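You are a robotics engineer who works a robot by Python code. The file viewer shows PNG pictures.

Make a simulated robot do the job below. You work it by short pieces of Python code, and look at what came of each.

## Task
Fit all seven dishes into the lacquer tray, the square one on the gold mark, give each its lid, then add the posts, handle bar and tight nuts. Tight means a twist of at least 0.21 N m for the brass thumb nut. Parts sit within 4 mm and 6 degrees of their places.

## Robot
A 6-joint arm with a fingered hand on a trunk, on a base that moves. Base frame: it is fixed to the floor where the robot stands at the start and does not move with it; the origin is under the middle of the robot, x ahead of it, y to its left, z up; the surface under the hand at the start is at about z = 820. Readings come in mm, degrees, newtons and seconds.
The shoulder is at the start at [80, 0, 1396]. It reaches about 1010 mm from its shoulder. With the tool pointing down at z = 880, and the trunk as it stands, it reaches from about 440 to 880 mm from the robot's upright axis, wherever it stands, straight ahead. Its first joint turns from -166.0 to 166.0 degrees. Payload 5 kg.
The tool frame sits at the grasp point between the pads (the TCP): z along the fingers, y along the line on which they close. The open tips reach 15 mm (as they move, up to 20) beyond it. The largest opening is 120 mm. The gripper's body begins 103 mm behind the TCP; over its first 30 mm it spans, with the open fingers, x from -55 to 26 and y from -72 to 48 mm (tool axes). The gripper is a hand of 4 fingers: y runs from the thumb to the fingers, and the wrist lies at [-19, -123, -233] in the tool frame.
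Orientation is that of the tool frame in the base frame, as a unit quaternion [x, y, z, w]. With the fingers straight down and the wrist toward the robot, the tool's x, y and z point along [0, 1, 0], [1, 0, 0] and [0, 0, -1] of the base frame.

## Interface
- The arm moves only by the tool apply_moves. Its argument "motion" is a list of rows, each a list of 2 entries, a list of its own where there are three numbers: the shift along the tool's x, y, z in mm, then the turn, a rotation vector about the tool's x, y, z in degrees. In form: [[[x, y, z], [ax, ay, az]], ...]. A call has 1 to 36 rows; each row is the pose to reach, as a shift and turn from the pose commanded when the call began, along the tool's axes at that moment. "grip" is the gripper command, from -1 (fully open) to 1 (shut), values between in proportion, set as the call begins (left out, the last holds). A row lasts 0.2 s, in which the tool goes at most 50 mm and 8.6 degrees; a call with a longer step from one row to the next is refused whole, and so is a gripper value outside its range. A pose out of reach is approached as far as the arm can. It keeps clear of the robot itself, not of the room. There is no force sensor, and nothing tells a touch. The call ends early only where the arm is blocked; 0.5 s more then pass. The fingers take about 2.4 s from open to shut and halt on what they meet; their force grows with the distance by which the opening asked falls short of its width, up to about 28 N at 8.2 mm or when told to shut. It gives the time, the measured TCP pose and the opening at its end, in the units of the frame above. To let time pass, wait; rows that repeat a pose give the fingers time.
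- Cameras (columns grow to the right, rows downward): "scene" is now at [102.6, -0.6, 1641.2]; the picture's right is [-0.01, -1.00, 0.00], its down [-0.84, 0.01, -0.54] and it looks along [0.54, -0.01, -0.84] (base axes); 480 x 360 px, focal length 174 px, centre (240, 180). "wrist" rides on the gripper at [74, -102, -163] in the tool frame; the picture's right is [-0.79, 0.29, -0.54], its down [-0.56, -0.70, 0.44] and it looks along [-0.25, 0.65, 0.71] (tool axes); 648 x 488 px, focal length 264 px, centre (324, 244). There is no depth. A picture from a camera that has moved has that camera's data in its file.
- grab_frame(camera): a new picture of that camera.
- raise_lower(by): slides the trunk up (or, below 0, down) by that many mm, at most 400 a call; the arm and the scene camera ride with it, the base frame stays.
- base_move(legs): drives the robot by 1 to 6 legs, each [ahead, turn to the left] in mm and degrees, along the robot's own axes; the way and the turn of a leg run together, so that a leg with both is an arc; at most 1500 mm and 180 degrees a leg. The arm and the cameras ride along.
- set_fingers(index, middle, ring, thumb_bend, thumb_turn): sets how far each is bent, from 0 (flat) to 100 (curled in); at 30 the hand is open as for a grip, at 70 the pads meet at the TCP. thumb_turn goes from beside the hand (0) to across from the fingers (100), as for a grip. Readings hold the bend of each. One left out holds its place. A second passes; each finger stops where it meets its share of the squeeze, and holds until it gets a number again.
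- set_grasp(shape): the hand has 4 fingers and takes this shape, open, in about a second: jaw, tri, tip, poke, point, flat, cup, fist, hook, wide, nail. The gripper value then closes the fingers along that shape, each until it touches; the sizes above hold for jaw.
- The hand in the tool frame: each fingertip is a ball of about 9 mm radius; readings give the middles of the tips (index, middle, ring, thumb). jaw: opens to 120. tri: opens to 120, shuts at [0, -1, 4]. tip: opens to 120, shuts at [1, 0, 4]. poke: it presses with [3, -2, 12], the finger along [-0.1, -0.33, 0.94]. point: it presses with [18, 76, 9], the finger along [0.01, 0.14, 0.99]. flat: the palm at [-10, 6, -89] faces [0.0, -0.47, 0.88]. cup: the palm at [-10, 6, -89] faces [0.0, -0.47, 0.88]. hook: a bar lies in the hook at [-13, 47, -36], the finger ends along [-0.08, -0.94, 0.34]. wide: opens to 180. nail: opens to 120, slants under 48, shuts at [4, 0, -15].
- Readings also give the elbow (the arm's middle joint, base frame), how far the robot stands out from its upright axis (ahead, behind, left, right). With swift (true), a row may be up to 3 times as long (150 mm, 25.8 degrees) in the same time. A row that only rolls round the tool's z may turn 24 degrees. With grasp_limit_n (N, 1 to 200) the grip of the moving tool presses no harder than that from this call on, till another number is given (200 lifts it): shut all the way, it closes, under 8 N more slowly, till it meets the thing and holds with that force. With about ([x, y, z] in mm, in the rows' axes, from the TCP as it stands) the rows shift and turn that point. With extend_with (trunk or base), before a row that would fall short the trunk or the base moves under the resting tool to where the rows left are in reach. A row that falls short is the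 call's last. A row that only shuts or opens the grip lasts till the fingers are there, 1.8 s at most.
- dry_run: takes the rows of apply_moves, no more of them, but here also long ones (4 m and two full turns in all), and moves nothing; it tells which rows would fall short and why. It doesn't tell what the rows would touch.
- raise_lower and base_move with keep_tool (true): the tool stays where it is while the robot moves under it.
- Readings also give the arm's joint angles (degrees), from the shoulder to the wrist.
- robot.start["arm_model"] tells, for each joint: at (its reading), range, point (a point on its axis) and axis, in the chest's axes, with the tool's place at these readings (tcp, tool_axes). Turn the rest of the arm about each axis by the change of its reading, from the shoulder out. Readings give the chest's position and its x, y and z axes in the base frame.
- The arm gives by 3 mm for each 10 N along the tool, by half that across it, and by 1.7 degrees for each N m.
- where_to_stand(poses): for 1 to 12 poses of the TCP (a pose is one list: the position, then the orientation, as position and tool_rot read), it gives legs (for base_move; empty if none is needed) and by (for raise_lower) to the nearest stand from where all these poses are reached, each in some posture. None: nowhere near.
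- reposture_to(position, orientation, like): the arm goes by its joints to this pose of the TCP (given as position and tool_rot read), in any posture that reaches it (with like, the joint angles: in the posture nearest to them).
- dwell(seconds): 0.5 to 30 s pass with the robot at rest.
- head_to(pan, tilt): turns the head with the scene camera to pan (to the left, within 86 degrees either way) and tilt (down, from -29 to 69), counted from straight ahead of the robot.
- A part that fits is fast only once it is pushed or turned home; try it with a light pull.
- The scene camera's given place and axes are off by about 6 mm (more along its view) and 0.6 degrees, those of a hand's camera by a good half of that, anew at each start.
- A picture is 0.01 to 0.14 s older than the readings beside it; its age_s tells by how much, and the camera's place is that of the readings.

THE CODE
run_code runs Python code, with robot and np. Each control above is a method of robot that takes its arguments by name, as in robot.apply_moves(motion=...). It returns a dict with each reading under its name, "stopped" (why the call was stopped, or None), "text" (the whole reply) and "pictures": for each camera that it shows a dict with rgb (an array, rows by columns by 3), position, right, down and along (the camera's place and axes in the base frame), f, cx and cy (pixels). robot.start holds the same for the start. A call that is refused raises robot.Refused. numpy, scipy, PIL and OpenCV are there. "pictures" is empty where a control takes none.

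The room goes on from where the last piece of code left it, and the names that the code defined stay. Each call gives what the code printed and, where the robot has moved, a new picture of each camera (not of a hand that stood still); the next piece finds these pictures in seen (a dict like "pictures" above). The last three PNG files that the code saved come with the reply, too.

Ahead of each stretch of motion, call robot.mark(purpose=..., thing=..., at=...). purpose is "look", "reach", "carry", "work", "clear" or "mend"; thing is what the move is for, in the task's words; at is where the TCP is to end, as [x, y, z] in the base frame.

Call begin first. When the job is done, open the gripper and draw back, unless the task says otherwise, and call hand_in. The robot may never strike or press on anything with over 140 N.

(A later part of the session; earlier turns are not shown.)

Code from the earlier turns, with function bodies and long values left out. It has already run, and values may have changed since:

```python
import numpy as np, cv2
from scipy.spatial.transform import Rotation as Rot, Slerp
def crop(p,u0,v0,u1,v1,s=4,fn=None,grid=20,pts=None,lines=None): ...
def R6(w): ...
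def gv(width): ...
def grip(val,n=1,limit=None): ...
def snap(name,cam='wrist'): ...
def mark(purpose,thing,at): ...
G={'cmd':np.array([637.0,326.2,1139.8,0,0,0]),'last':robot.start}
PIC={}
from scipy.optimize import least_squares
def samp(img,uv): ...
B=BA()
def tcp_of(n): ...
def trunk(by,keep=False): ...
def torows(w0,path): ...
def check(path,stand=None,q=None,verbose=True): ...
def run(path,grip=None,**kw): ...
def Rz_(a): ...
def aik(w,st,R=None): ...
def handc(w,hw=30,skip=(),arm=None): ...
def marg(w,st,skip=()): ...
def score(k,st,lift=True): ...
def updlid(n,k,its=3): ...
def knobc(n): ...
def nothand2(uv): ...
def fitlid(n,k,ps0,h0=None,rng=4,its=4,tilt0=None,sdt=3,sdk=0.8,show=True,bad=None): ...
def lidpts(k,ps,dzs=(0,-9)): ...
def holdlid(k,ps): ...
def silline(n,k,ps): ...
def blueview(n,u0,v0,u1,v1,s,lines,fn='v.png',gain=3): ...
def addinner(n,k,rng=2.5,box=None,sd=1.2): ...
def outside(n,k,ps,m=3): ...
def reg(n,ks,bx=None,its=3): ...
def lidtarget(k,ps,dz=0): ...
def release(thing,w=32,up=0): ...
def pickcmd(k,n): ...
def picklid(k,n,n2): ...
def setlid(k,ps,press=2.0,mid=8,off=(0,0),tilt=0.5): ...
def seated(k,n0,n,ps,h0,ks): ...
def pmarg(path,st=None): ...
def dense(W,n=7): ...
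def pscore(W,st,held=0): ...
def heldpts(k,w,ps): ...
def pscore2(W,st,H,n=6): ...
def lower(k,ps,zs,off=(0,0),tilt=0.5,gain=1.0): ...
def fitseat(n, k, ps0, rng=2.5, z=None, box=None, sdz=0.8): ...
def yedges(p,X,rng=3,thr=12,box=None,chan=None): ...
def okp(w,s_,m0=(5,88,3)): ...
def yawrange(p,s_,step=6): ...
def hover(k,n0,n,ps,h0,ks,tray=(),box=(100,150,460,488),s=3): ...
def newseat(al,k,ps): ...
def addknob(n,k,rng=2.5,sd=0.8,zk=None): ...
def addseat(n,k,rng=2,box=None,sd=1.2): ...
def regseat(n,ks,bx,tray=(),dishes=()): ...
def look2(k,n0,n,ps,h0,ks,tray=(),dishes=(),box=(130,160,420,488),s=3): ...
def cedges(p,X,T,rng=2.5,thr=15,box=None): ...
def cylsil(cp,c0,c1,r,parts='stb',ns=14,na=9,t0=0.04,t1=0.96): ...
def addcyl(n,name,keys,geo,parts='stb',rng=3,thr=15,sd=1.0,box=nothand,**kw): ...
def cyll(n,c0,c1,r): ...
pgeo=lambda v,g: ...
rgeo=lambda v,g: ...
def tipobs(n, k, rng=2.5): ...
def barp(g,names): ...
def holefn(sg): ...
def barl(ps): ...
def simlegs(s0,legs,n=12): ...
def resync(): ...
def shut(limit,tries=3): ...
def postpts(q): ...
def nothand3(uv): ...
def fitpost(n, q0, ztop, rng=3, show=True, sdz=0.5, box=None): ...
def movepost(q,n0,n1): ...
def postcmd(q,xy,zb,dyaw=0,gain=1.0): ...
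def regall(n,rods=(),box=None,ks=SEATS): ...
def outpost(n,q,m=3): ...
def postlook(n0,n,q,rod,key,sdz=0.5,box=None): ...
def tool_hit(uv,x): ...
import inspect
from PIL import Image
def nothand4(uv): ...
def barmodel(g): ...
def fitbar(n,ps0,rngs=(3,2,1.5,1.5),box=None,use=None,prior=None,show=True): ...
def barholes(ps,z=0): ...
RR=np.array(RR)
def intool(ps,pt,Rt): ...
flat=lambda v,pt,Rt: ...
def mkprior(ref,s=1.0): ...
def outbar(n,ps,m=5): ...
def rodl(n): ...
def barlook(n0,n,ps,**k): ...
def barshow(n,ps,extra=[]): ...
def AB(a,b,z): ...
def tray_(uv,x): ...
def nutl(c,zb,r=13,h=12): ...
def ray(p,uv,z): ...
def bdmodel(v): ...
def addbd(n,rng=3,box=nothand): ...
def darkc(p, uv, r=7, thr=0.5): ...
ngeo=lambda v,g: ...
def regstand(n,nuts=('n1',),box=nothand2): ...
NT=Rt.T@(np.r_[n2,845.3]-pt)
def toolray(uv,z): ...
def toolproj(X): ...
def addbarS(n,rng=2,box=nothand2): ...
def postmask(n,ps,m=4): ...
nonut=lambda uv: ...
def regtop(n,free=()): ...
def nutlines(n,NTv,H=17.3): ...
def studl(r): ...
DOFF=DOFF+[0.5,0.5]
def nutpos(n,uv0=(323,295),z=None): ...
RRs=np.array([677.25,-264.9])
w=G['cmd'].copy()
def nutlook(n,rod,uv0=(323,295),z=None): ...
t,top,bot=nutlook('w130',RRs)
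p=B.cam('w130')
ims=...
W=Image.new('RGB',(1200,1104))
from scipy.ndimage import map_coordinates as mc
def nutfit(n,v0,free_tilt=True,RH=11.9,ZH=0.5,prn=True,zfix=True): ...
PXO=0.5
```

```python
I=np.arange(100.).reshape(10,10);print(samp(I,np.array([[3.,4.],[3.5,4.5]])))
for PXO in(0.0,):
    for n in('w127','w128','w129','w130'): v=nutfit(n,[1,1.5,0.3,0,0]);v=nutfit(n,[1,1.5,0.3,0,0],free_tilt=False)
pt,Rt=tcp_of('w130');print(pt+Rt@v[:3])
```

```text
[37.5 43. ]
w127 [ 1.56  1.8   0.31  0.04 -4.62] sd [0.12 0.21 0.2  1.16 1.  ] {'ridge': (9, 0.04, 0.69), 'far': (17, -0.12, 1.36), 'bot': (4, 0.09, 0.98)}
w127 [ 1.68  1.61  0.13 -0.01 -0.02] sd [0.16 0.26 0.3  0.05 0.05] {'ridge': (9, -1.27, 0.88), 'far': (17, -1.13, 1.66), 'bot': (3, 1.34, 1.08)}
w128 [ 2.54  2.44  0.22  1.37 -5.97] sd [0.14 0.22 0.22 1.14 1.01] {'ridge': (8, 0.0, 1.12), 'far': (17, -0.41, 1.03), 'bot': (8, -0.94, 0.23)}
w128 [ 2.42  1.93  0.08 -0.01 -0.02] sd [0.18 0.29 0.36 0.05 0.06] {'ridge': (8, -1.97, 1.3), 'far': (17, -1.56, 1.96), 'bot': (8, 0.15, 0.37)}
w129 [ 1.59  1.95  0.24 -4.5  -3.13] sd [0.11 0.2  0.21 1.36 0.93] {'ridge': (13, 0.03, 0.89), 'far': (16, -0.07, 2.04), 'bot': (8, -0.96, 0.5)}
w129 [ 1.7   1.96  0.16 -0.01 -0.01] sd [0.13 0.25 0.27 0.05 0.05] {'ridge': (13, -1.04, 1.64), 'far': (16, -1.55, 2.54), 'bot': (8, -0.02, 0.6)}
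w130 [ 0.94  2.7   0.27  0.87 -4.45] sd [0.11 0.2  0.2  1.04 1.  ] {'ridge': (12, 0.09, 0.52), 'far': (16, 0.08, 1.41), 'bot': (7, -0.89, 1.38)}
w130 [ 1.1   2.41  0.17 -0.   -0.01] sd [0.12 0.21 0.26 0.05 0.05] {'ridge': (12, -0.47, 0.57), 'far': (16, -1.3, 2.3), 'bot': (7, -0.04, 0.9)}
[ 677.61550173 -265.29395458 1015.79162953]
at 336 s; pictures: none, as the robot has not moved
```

```python
PXO=0.0
trunk(-5.5)
t,top,bot=nutlook('w131',RRs);v=nutfit('w131',[1,2.5,0.3,0,0])
```

```text
t 337.0 pos [ 676.6 -268.5 1011.7] err [-3.7 -1.3 -3. ] roterr [-0.11  0.02  0.19] w 17.2 q [84.8, 49.1, 0.0, 38.6, 34.7, -101.0, -109.1] chest [92.5, 0.9, 1535.8] stopped None
{'w131:kSQ': (23, 0.51), 'w131:kSs2': (23, 0.67), 'w131:kSLa': (23, 0.32), 'w131:kSLb': (23, 0.59), 'w131:SQ': (34, 0.28), 'w131:Ss1': (18, 0.3), 'w131:Ss2': (58, 0.11), 'w131:SM': (8, 0.13), 'w131:SLa': (57, 0.26), 'w131:SLb': (8, 0.81), 'w131:SP': (55, 0.19), 'w131:barS': (53, 0.49)}
noise [-0.58 -0.02  0.11 -0.1  -0.01 -0.04] tcp [ 678.  -267.6 1011.6] err [-2.3 -0.5 -3.1]
nut in tool [0.77 2.57 0.29] top [ 678.1 -264.9 1011.3] bottom [ 678.2 -265.   994. ] tool z [ 0.0011 -0.001  -1.    ]
off [ 0.9 -0.1] [[12.3, 18.1, 4.9], [-12.2, 18.2, 4.7], [-33.3, -4.7, -78.1], [-1.1, -18.6, 3.0]]
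w131 [ 0.94  2.94  0.26  1.83 -5.24] sd [0.11 0.2  0.2  1.03 1.01] {'ridge': (13, 0.12, 0.66), 'far': (16, -0.06, 1.03), 'bot': (7, -1.3, 1.19)}
at 337 s; pictures: scene, wrist, v.png
```

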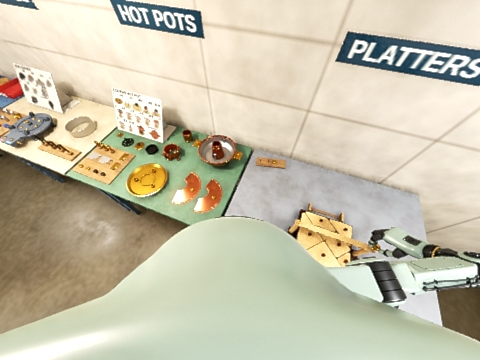

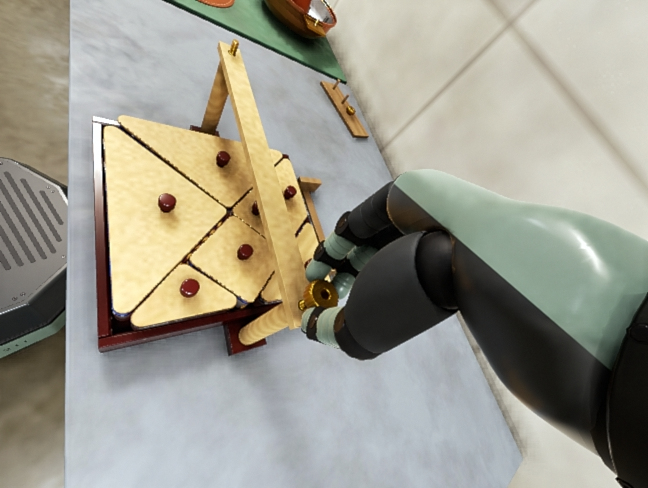

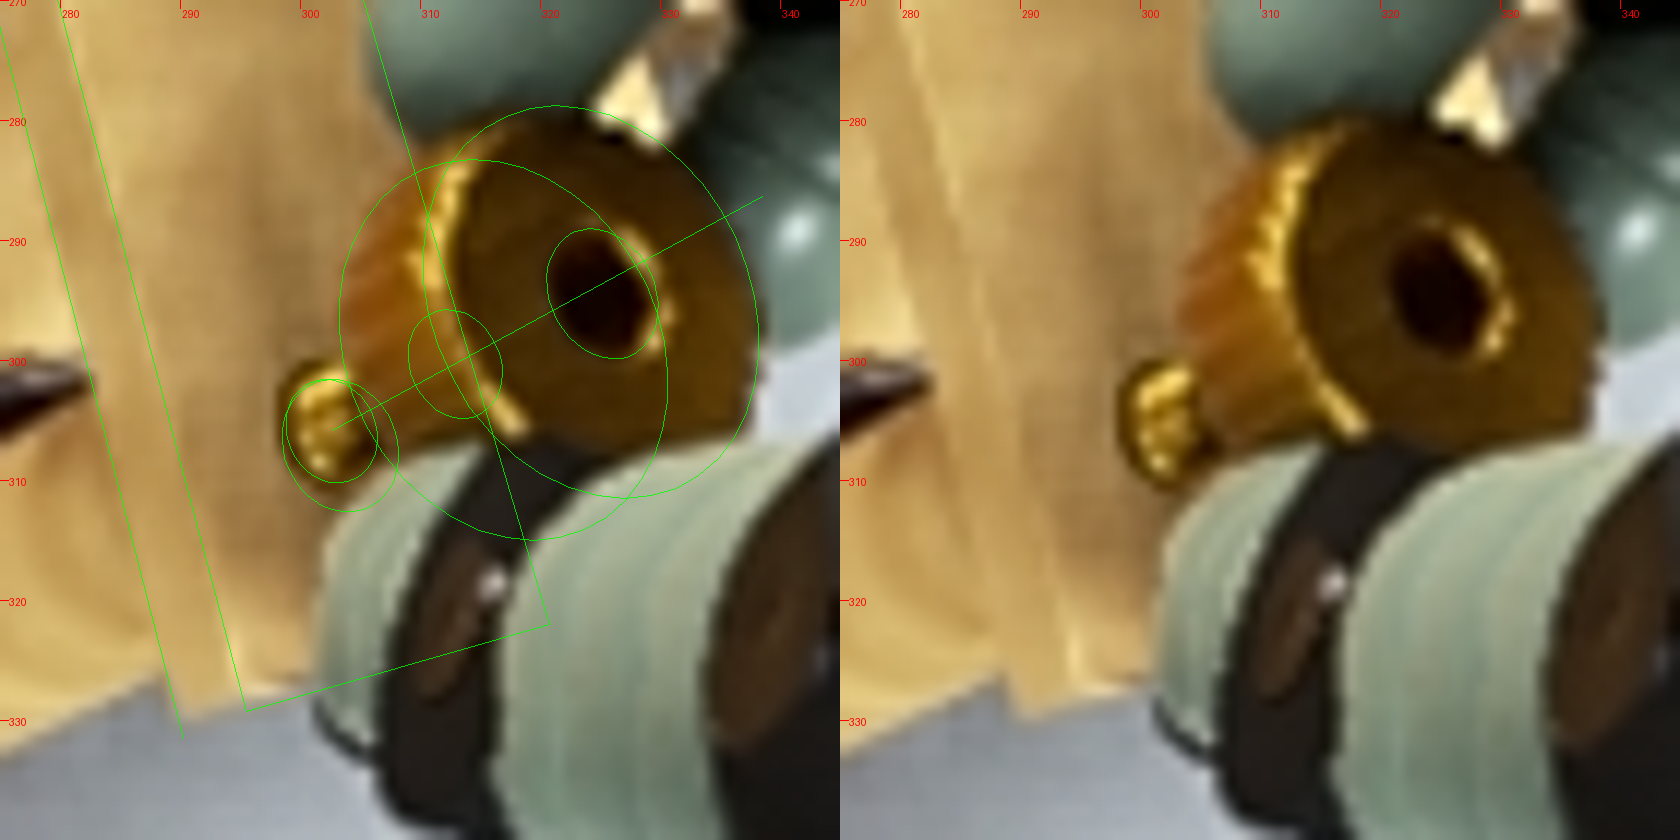

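```python
G['cmd'][2]-=3.6
def trk(by):
    z=G['cmd'][2];r=trunk(by);G['cmd'][2]=z+by;return r
trk(-4)
t,top,bot=nutlook('w132',RRs);v=nutfit('w132',[1,2.5,0.3,0,0])
```

```text
t 337.8 pos [ 677.6 -268.2 1006.6] err [-2.7 -1.   0.4] roterr [0.02 0.11 0.19] w 17.2 q [84.8, 49.1, 0.0, 38.3, 34.7, -100.9, -109.2] chest [94.0, 1.4, 1530.9] stopped None
{'w132:kSQ': (23, 0.25), 'w132:kSs2': (23, 0.56), 'w132:kSLa': (23, 0.62), 'w132:kSLb': (23, 0.59), 'w132:SQ': (39, 0.48), 'w132:Ss1': (18, 0.34), 'w132:Ss2': (58, 0.11), 'w132:SM': (7, 0.16), 'w132:SLa': (57, 0.26), 'w132:SLb': (9, 0.94), 'w132:SP': (51, 0.12), 'w132:barS': (53, 0.46)}
noise [-0.1  -0.17 -0.45  0.04 -0.04 -0.16] tcp [ 678.  -267.5 1006.6] err [-2.3 -0.4 -0.5]
nut in tool [0.89 2.7  0.29] top [ 678.  -264.7 1006.3] bottom [ 678.  -264.7  989. ] tool z [-0.0002  0.0008 -1.    ]
off [0.8 0.2] [[12.3, 18.1, 4.9], [-12.2, 18.2, 4.7], [-33.3, -4.7, -78.1], [-1.1, -18.6, 3.0]]
w132 [ 0.99  3.09  0.27  0.42 -4.85] sd [0.11 0.2  0.2  1.18 1.13] {'ridge': (13, 0.07, 0.89), 'far': (16, 0.01, 1.13), 'bot': (7, -1.28, 1.35)}
at 338 s; pictures: scene, wrist, v.png
```

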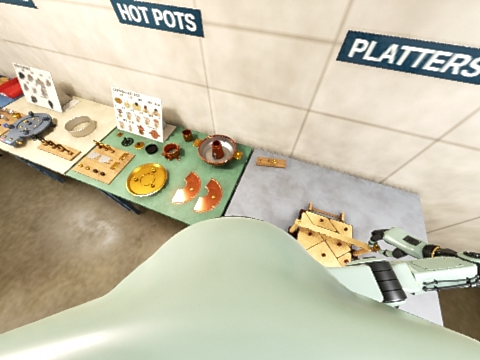

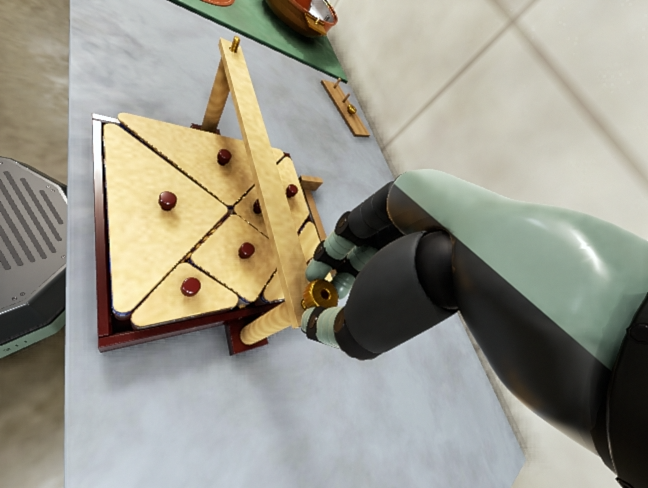

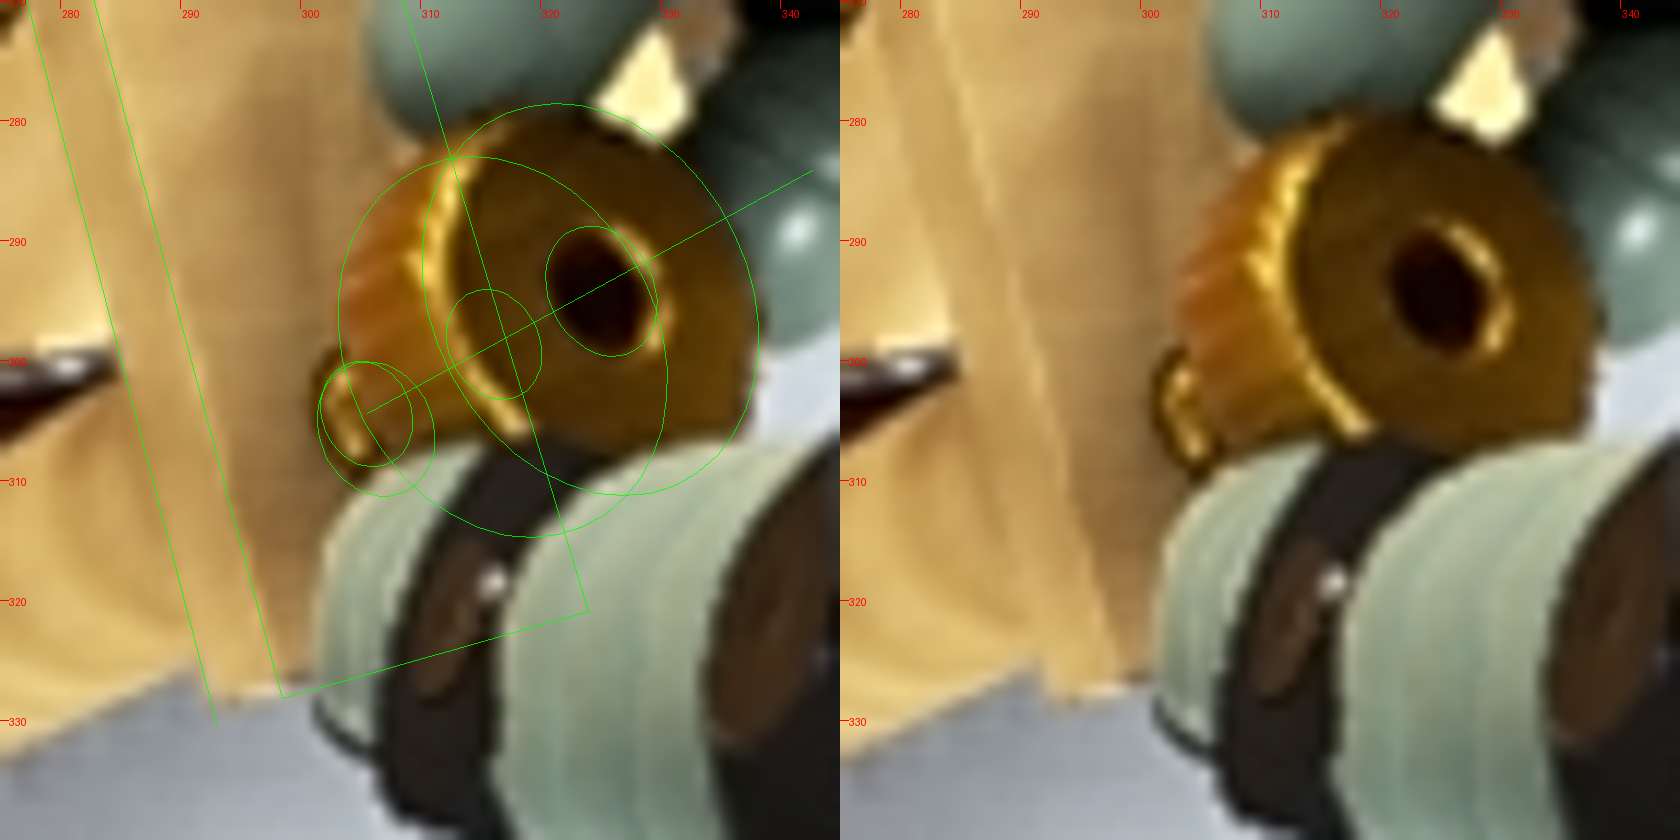

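```python
trk(-6)
t,top,bot=nutlook('w133',RRs);v=nutfit('w133',[1,2.5,0.3,0,0])
```

```text
t 338.5 pos [ 677.4 -267.6 1000.7] err [-2.9 -0.4 -0.2] roterr [0.02 0.11 0.19] w 17.3 q [84.8, 49.1, 0.0, 38.6, 34.7, -101.1, -109.1] chest [94.0, -0.0, 1524.7] stopped None
{'w133:kSQ': (23, 0.21), 'w133:kSs2': (23, 0.63), 'w133:kSLa': (23, 0.25), 'w133:kSLb': (23, 0.58), 'w133:SQ': (42, 0.5), 'w133:Ss1': (20, 0.23), 'w133:Ss2': (58, 0.12), 'w133:SM': (7, 0.19), 'w133:SLa': (57, 0.28), 'w133:SLb': (7, 1.05), 'w133:SP': (50, 0.15), 'w133:barS': (51, 0.4)}
noise [ 0.13 -0.11 -0.61 -0.   -0.01 -0.02] tcp [ 678.  -267.1 1000.5] err [-2.3  0.1 -0.6]
nut in tool [1.23 2.11 0.29] top [ 677.6 -264.7 1000.3] bottom [ 677.6 -264.7  983. ] tool z [ 0.0005  0.0014 -1.    ]
off [0.3 0.2] [[12.3, 18.1, 4.9], [-11.6, 16.5, 4.9], [-33.3, -4.7, -78.1], [-0.1, -20.0, 2.3]]
w133 [ 1.33  2.28  0.32 -2.26 -4.46] sd [0.11 0.21 0.2  1.25 1.07] {'ridge': (13, -0.1, 1.46), 'far': (16, 0.23, 1.73), 'bot': (3, 0.0, 1.86)}
at 339 s; pictures: scene, wrist, v.png
```

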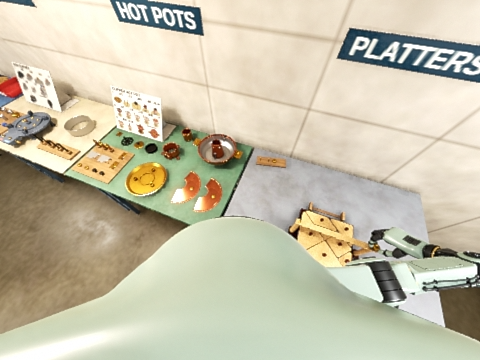

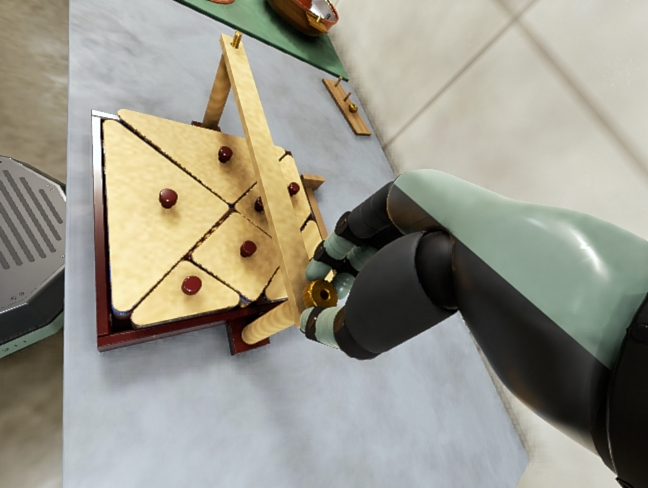

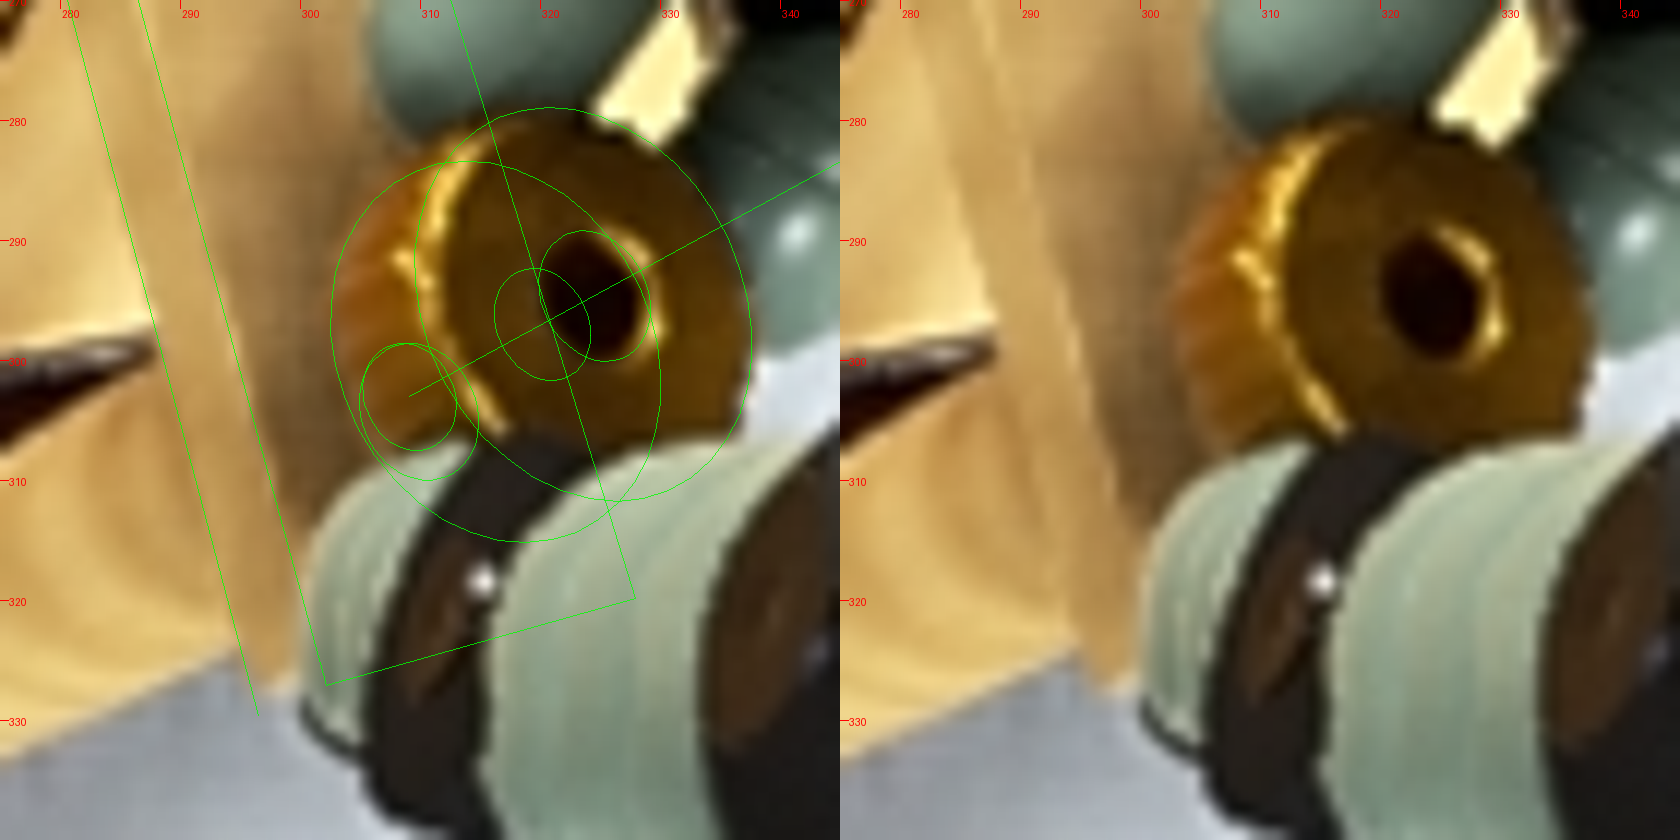

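```python
trk(-3)
t,top,bot=nutlook('w134',RRs);v=nutfit('w134',[1,2.5,0.3,0,0])
```

```text
t 339.0 pos [ 677.4 -267.5  999.6] err [-2.9 -0.3 -0.3] roterr [ 0.11 -0.02  0.08] w 17.5 q [84.8, 49.2, 0.0, 38.0, 34.7, -100.7, -109.3] chest [94.1, 0.4, 1523.5] stopped None
{'w134:kSQ': (23, 0.35), 'w134:kSs2': (23, 0.63), 'w134:kSLa': (23, 0.6), 'w134:kSLb': (23, 0.54), 'w134:SQ': (40, 0.5), 'w134:Ss1': (20, 0.29), 'w134:Ss2': (58, 0.12), 'w134:SM': (7, 0.16), 'w134:SLa': (57, 0.28), 'w134:SLb': (7, 1.04), 'w134:SP': (46, 0.13), 'w134:barS': (53, 0.42)}
noise [-0.18  0.05  0.3  -0.15  0.02 -0.09] tcp [ 678.1 -267.1 1000. ] err [-2.2  0.   1.9]
nut in tool [0.98 2.25 0.29] top [ 677.9 -264.7  999.7] bottom [ 677.9 -264.6  982.4] tool z [ 0.0013  0.0023 -1.    ]
off [0.7 0.3] [[12.3, 18.1, 4.9], [-11.9, 16.5, 3.4], [-33.3, -4.7, -78.1], [-0.1, -20.0, 2.3]]
w134 [ 1.09  2.77  0.26 -2.08 -3.21] sd [0.11 0.2  0.2  1.21 1.01] {'ridge': (13, 0.02, 0.65), 'far': (16, -0.07, 1.57), 'bot': (3, -1.85, 0.25)}
at 339 s; pictures: scene, wrist, v.png
```

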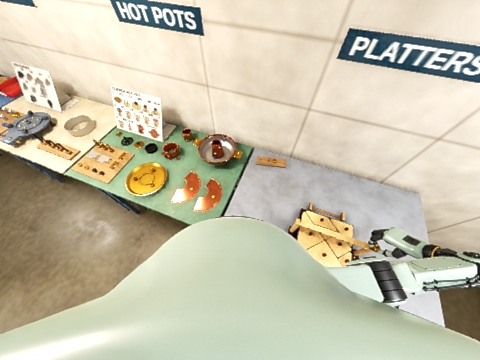

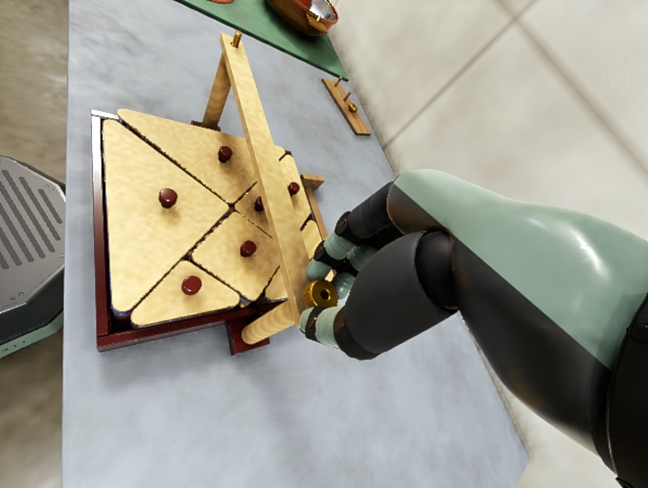

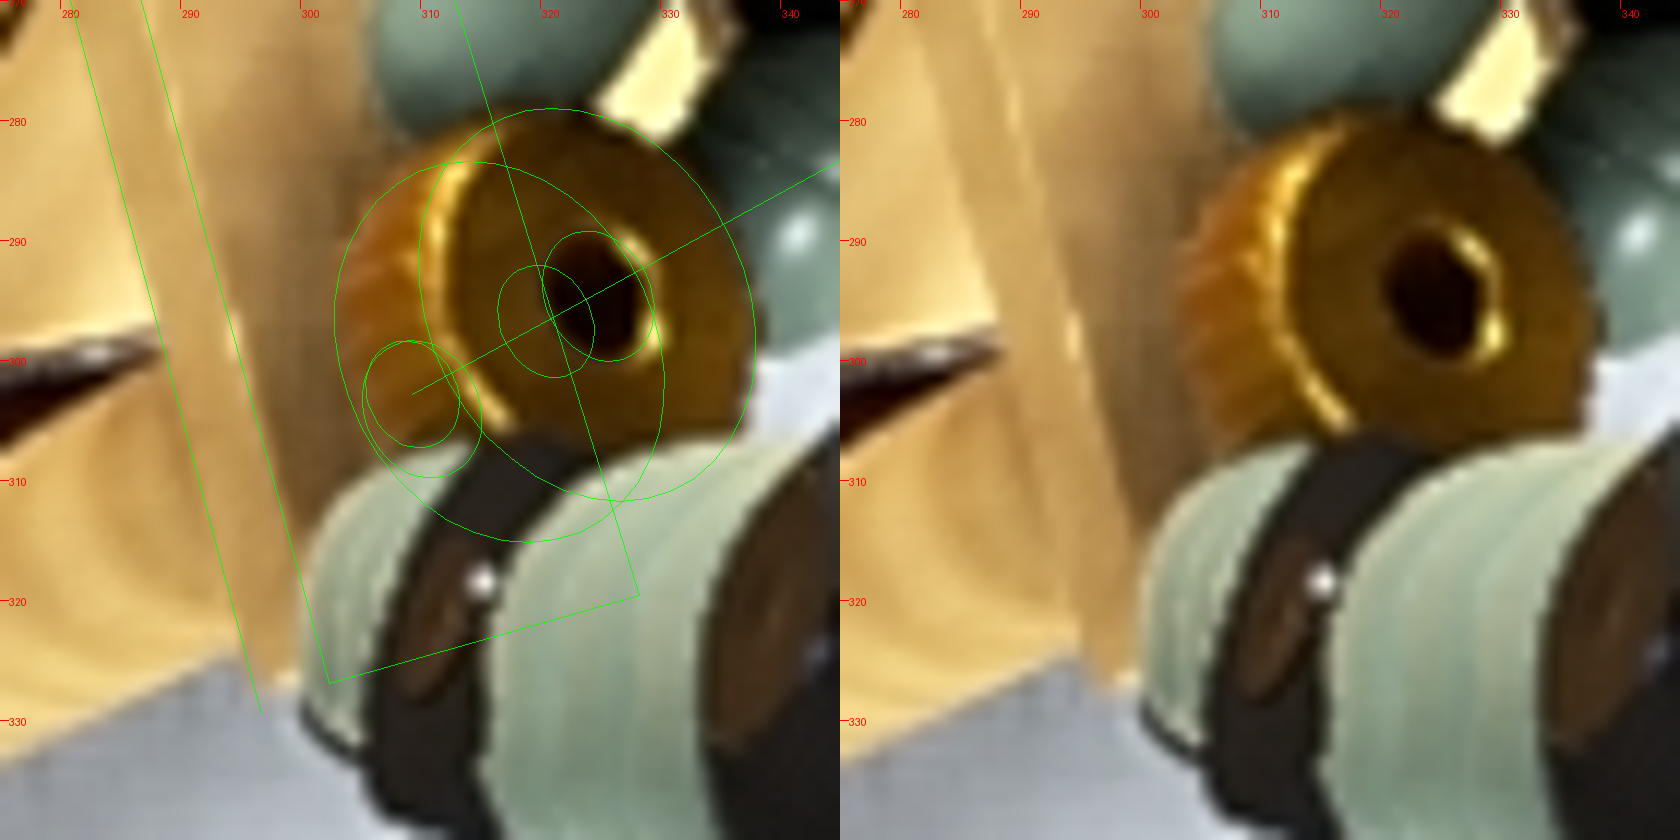

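```python
def twistpath(ang,piv,dz=0,dxy=(0,0),step=8.2,c=None):
    c=G['cmd'].copy() if c is None else c;pv=np.r_[piv[:2],0];C=c[:3]+R6(c)@pv
    n=max(2,int(np.ceil(abs(ang)/step))+1);wt=np.ones(n);wt[0]=wt[-1]=0.5;s=np.cumsum(wt)/wt.sum();out=[]
    for f in s:
        w=c.copy();w[3]+=ang*f;w[:3]=C+f*np.r_[dxy,dz]-R6(w)@pv;out.append(w)
    return np.array(out)
def twist(ang,piv,dz=0,dxy=(0,0),step=8.2,grip=None,**kw):
    path=twistpath(ang,piv,dz,dxy,step);e,Q=check(path)
    t=robot.dry_run(motion=torows(G['cmd'],path))['text'].split('\nfingertips')[0]
    if not t.startswith('every row'): raise RuntimeError(t)
    r=run(path,grip,**kw);print(r['fingertips']);return r
G['cmd'][2]=1000.6
mark('work','thumb nut',[*RRs,996])
twist(-66,(1.1,2.4),dz=-0.8)
t,top,bot=nutlook('w135',RRs);v=nutfit('w135',[1,2.5,0.3,0,0])
```

```text
rows 10 ik err 0.0 qmin [  84.   24.    0.   42.   25. -100. -105.] qmax [ 86.  47.   0.  84.  37. -81. -43.] maxstep 7.6
t 341.5 pos [ 674.5 -266.7 1000.4] err [-3.2 -0.9  0.6] roterr [ 0.08 -0.08 -0.27] w 18.5 q [84.3, 23.3, 0.0, 84.4, 25.7, -80.6, -43.0] chest [94.5, 0.4, 1523.4] stopped None
[[10.9, 17.8, 4.0], [-11.9, 16.5, 3.4], [-33.3, -4.7, -78.1], [-1.1, -18.6, 3.4]]
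{'w135:kSQ': (23, 0.16), 'w135:kSs2': (22, 0.23), 'w135:kSM': (23, 0.19), 'w135:kSLa': (13, 0.38), 'w135:kSP': (23, 0.15), 'w135:SQ': (16, 0.37), 'w135:Ss2': (58, 0.16), 'w135:SM': (45, 0.2), 'w135:SLa': (39, 0.25), 'w135:SLb': (8, 0.51), 'w135:SP': (57, 0.13), 'w135:barS': (24, 0.36)}
noise [ 0.29 -0.22  0.01  0.05  0.03  0.01] tcp [ 675.6 -266.3 1000. ] err [-2.2 -0.5  0.2]
nut in tool [0.35 2.78 0.29] top [ 678.3 -265.8  999.7] bottom [ 678.4 -265.8  982.4] tool z [ 0.0047  0.002  -1.    ]
off [ 1.1 -0.9] [[10.9, 17.8, 4.0], [-11.9, 16.5, 3.4], [-33.3, -4.7, -78.1], [-1.1, -18.6, 3.4]]
w135 [ 1.05  3.18  0.24 -0.38 -6.7 ] sd [0.14 0.24 0.21 1.3  1.09] {'ridge': (10, -0.06, 0.82), 'far': (17, -0.27, 1.2), 'bot': (5, -1.71, 1.36)}
at 341 s; pictures: scene, wrist, v.png
```

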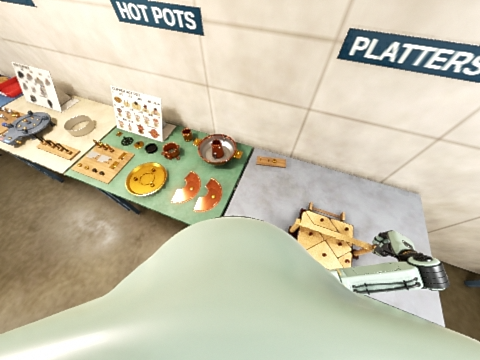

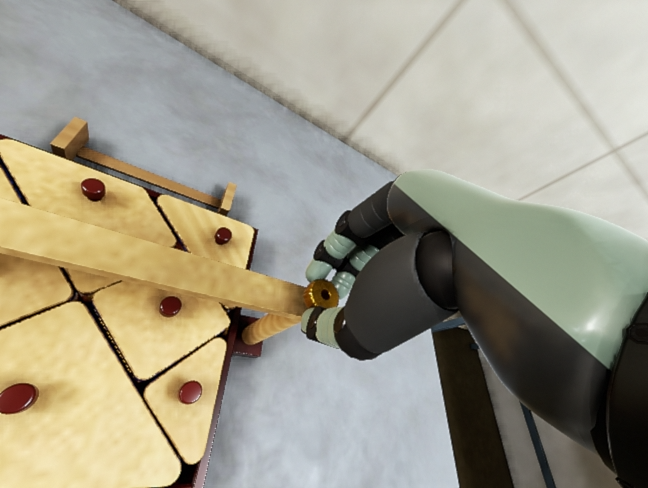

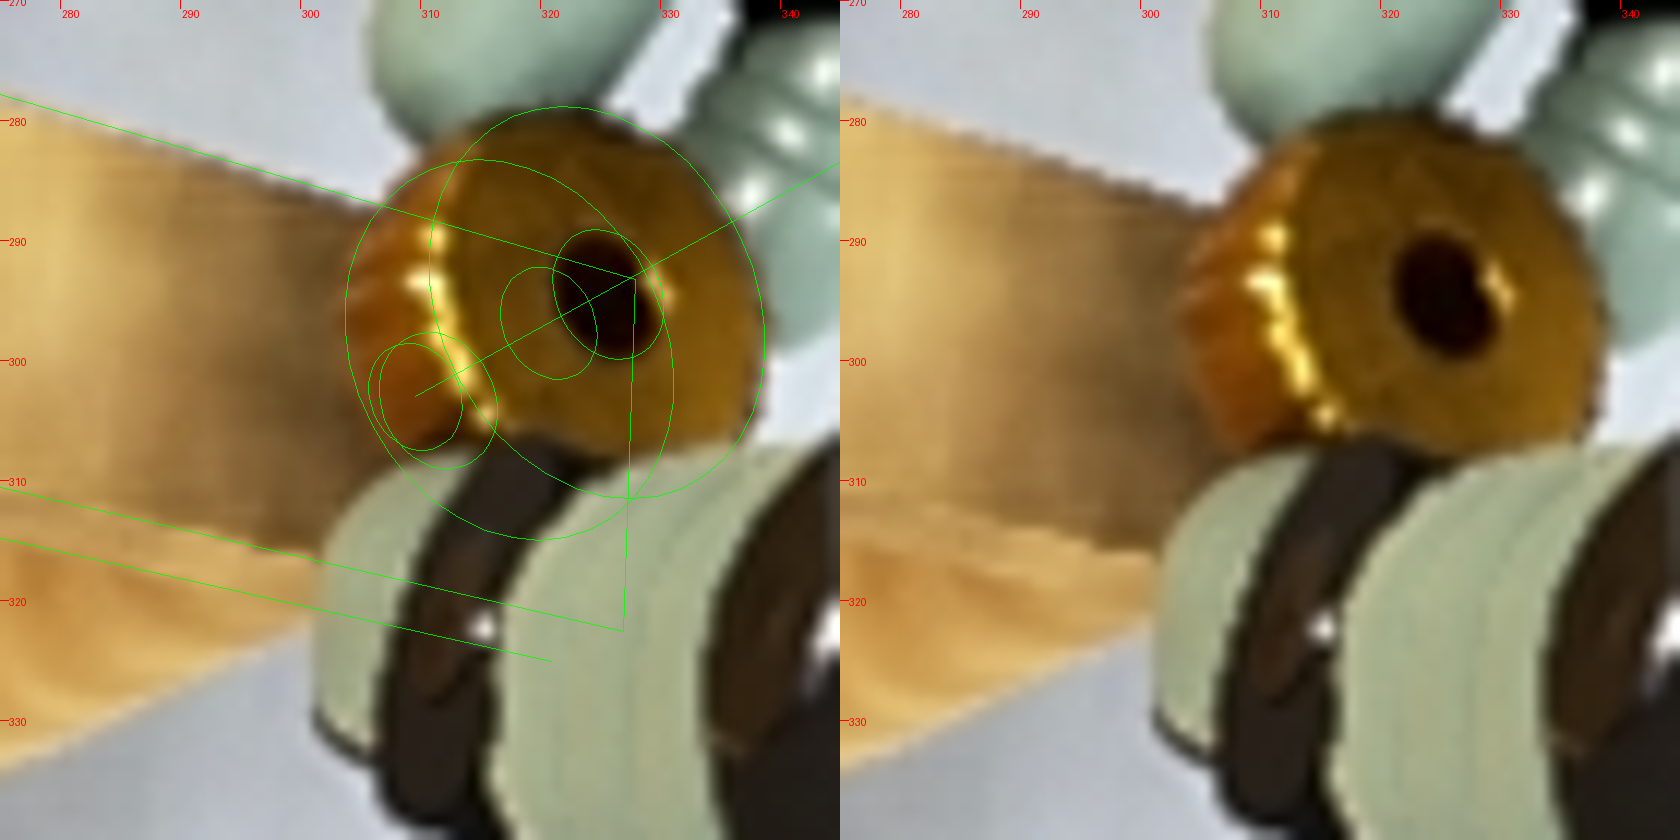

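```python
twist(-76,(0.8,2.6),dz=-0.8,dxy=(-0.3,0.3))
t,top,bot=nutlook('w136',RRs);v=nutfit('w136',[1,2.5,0.3,0,0])
```

```text
rows 11 ik err 0.0 qmin [ 67.  17.   0.  86. -27. -84. -39.] qmax [ 83.  23.   0.  94.  23. -74.  45.] maxstep 9.3
t 344.1 pos [ 675.  -264.2  999. ] err [-3.4 -1.9 -0. ] roterr [-0.57 -0.09  0.19] w 20.1 q [67.1, 20.1, 0.0, 89.2, -27.1, -82.9, 44.9] chest [94.5, 0.2, 1523.4] stopped None
[[11.3, 18.6, 3.8], [-11.9, 16.5, 3.4], [-33.3, -4.7, -78.1], [-0.9, -17.7, 3.0]]
{'w136:kSQ': (22, 0.37), 'w136:kSs2': (17, 0.31), 'w136:kSM': (20, 0.72), 'w136:SQ': (14, 0.26), 'w136:Ss1': (14, 0.74), 'w136:Ss2': (41, 0.15), 'w136:SM': (82, 0.19), 'w136:SLa': (10, 0.14), 'w136:SP': (8, 0.28), 'w136:barS': (14, 0.31)}
noise [-0.8  -0.   -0.32 -0.1   0.    0.03] tcp [ 675.9 -263.8  998.8] err [-2.5 -1.5 -0.2]
nut in tool [0.13 4.36 0.29] top [ 677.4 -267.9  998.5] bottom [ 677.4 -268.1  981.2] tool z [ 0.0004 -0.0095 -1.    ]
off [ 0.2 -3.2] [[11.3, 18.6, 3.8], [-11.9, 16.5, 3.4], [-33.3, -4.7, -78.1], [-0.9, -17.7, 3.0]]
w136 [ 1.69  3.71  0.2   1.73 -5.04] sd [0.14 0.4  0.24 2.31 0.99] {'ridge': (7, -0.85, 2.26), 'far': (17, -0.13, 1.41), 'bot': (8, -1.14, 0.45)}
at 344 s; pictures: scene, wrist, v.png
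```

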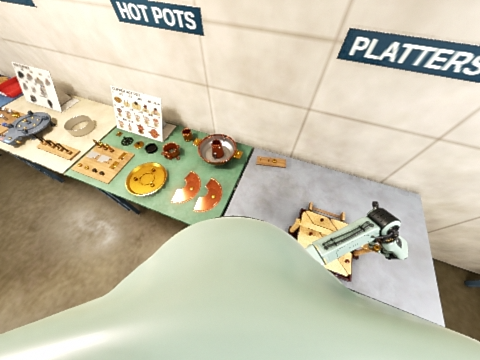

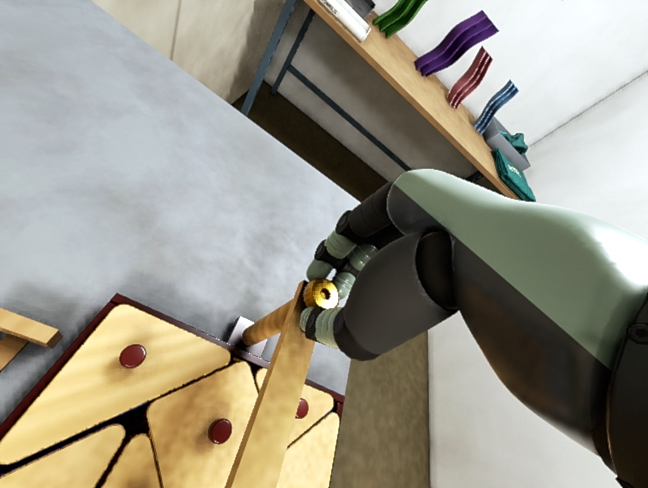

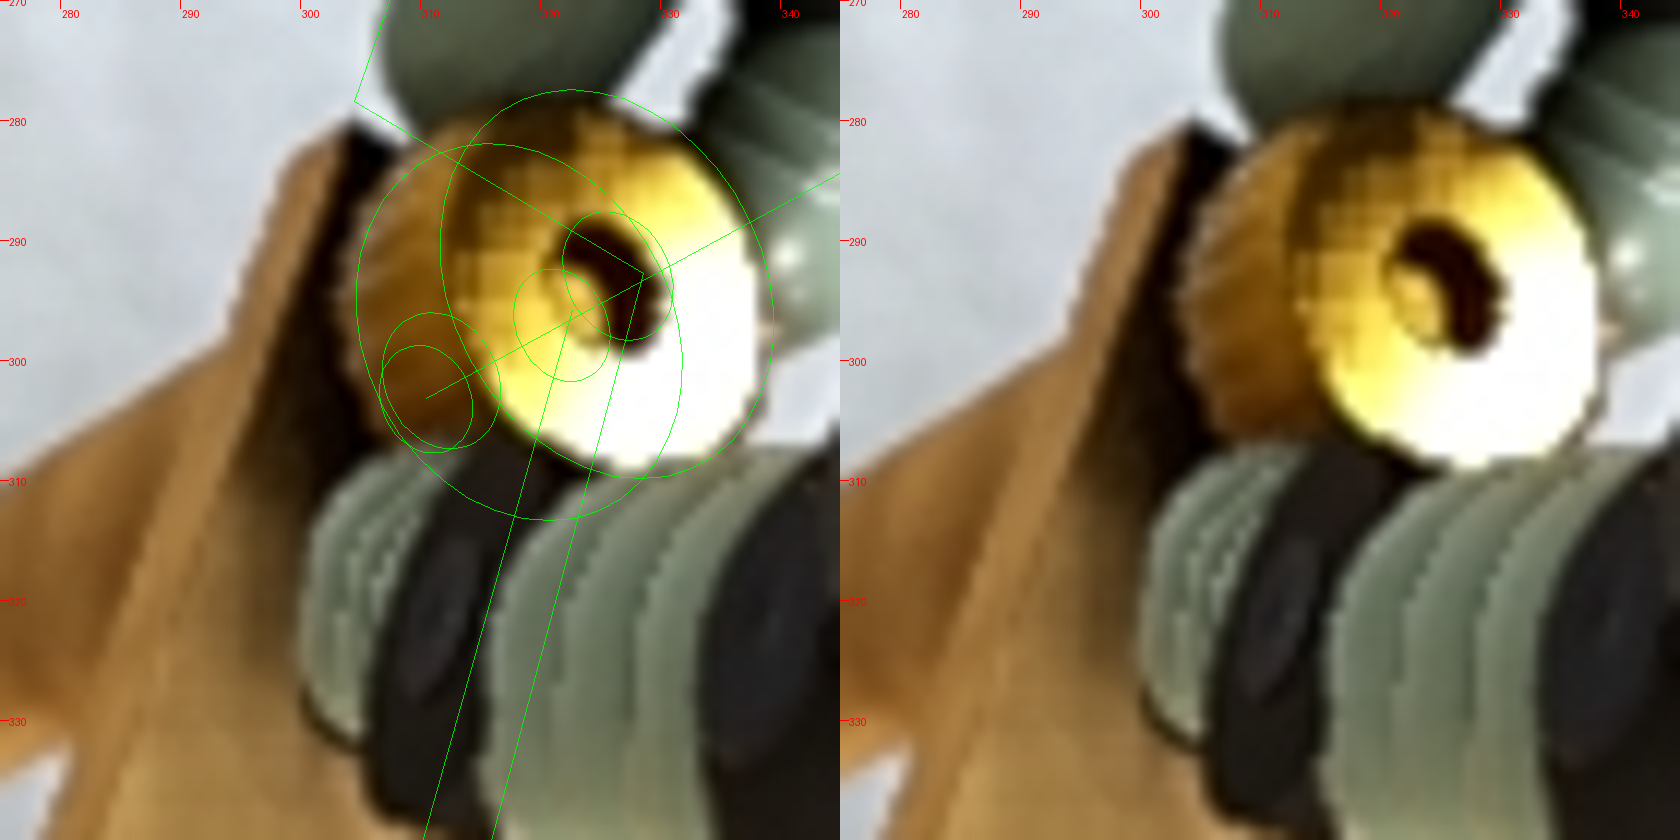

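```python
twist(-76,(1.3,3.0),dz=0,dxy=(0,0.4))
t,top,bot=nutlook('w137',RRs);v=nutfit('w137',[1,2.5,0.3,0,0])
```

```text
rows 11 ik err 0.0 qmin [  62.   21.    0.   41.  -38. -110.   49.] qmax [ 66.  48.   0.  88. -29. -85. 122.] maxstep 8.2
t 346.7 pos [ 678.3 -264.6  998.5] err [-4.1 -3.  -0.5] roterr [0.07 0.36 0.1 ] w 20.3 q [64.0, 47.7, 0.0, 40.6, -31.0, -110.1, 121.7] chest [92.9, -0.8, 1524.3] stopped None
[[11.3, 18.6, 3.8], [-11.8, 17.6, 3.6], [-33.3, -4.7, -78.1], [-0.9, -17.7, 3.0]]
{'w137:kSQ': (23, 0.54), 'w137:kSs1': (18, 0.27), 'w137:kSM': (23, 0.53), 'w137:kSLb': (23, 0.8), 'w137:SQ': (45, 0.43), 'w137:Ss1': (27, 0.36), 'w137:SM': (21, 0.21), 'w137:SLa': (13, 0.25), 'w137:SP': (12, 0.18), 'w137:barS': (32, 0.48)}
noise [-0.26  1.25 -0.04 -0.07 -0.24  0.15] tcp [ 678.4 -262.9  997.8] err [-4.  -1.3 -1.2]
nut in tool [-0.51  3.7   0.29] top [ 675.  -264.5  997.5] bottom [ 674.9 -264.5  980.2] tool z [-0.0053 -0.0023 -1.    ]
off [-2.3  0.4] [[11.3, 18.6, 3.8], [-11.8, 17.6, 3.6], [-33.3, -4.7, -78.1], [-0.9, -17.7, 3.0]]
w137 [-0.27  3.96  0.24 -0.7  -2.79] sd [0.11 0.21 0.21 1.23 1.08] {'ridge': (13, 0.11, 0.66), 'far': (16, -0.31, 1.69), 'bot': (7, -2.03, 1.29)}
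at 347 s; pictures: scene, wrist, v.png
```

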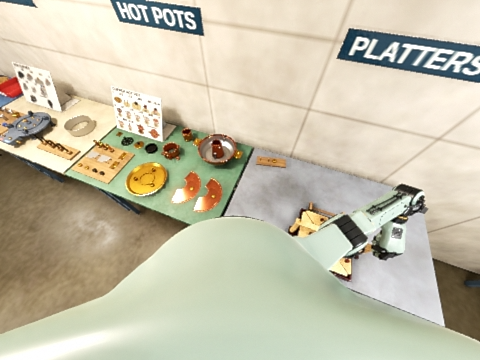

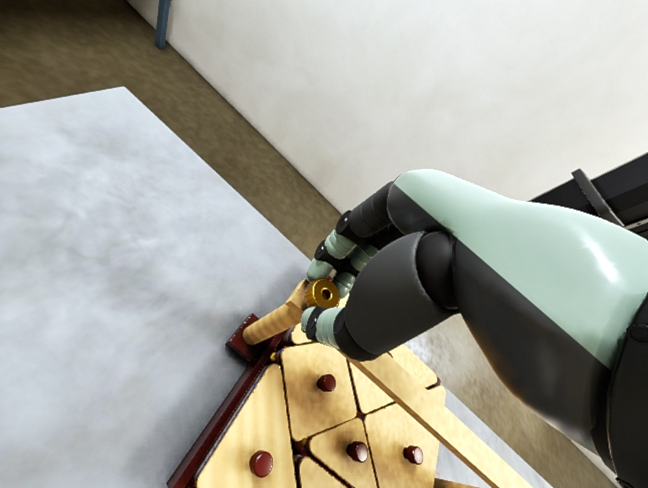

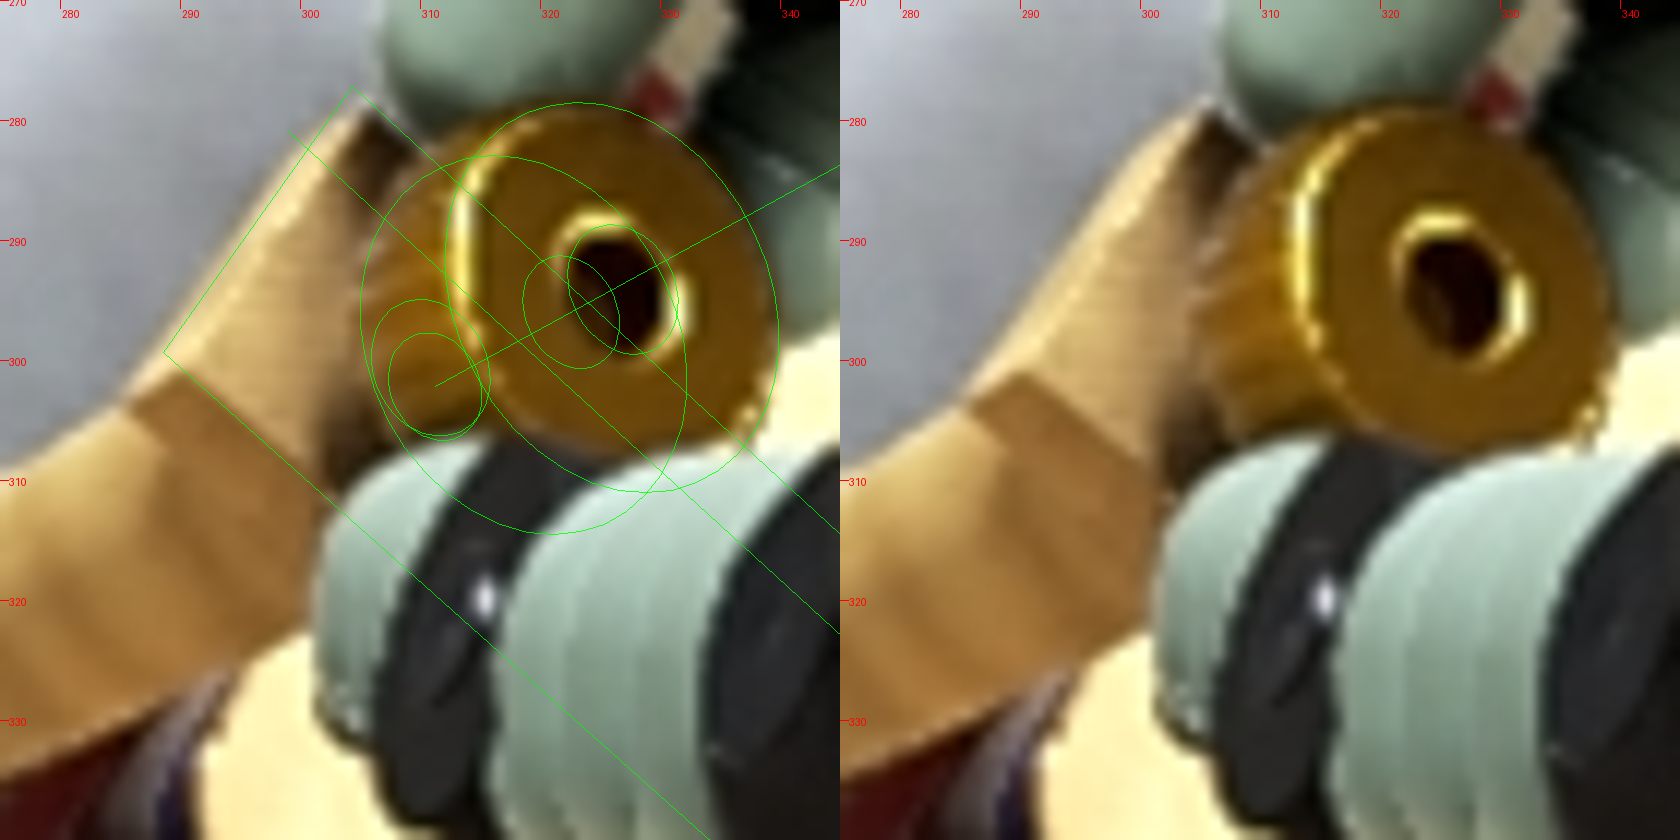

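```python
def release_nut(w=34):
    grip(1,n=1,limit=4);grip(gv(w),n=1);print(G['last']['fingertips'])
release_nut()
t,top,bot=nutlook('w138',RRs,uv0=(326,294));v=nutfit('w138',[0,3.5,0.3,0,0])
```

```text
t 347.3 pos [ 678.1 -264.1  998.8] err [-4.3 -2.5 -0.2] roterr [0.07 0.36 0.26] w 19.5 q [64.1, 47.5, 0.0, 41.1, -31.0, -110.3, 121.5] chest [93.7, 0.6, 1523.1] stopped None
t 348.8 pos [ 680.6 -262.3  997.5] err [-1.8 -0.7 -1.5] roterr [0.21 0.14 0.26] w 36.4 q [64.0, 47.8, 0.0, 40.5, -30.6, -109.9, 121.8] chest [93.3, 0.7, 1523.8] stopped None
[[11.0, 25.6, 3.9], [-10.7, 26.5, 3.9], [-32.7, -8.7, -66.6], [-0.9, -26.9, 3.1]]
{'w138:kSQ': (23, 0.39), 'w138:kSs1': (18, 0.24), 'w138:kSM': (23, 0.53), 'w138:kSLb': (23, 0.91), 'w138:SQ': (37, 0.44), 'w138:Ss1': (26, 0.3), 'w138:SM': (21, 0.2), 'w138:SLa': (13, 0.32), 'w138:SP': (14, 0.24), 'w138:barS': (30, 0.38)}
noise [ 0.66  0.45  0.5   0.09 -0.11  0.08] tcp [ 681.  -261.4  996.8] err [-1.4  0.2 -2.2]
nut in tool [-0.87  6.99  0.29] top [ 674.7 -264.4  996.5] bottom [ 674.6 -264.4  979.2] tool z [-0.0022  0.0017 -1.    ]
off [-2.6  0.5] [[11.0, 25.6, 3.9], [-10.7, 26.5, 3.9], [-32.7, -8.7, -66.6], [-0.9, -26.9, 3.1]]
w138 [-0.58  7.37  0.22  0.3  -3.72] sd [0.12 0.22 0.22 1.39 1.08] {'ridge': (13, -0.01, 0.77), 'far': (17, -0.26, 1.87), 'bot': (6, -1.9, 1.71)}
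at 349 s; pictures: scene, wrist, v.png
```

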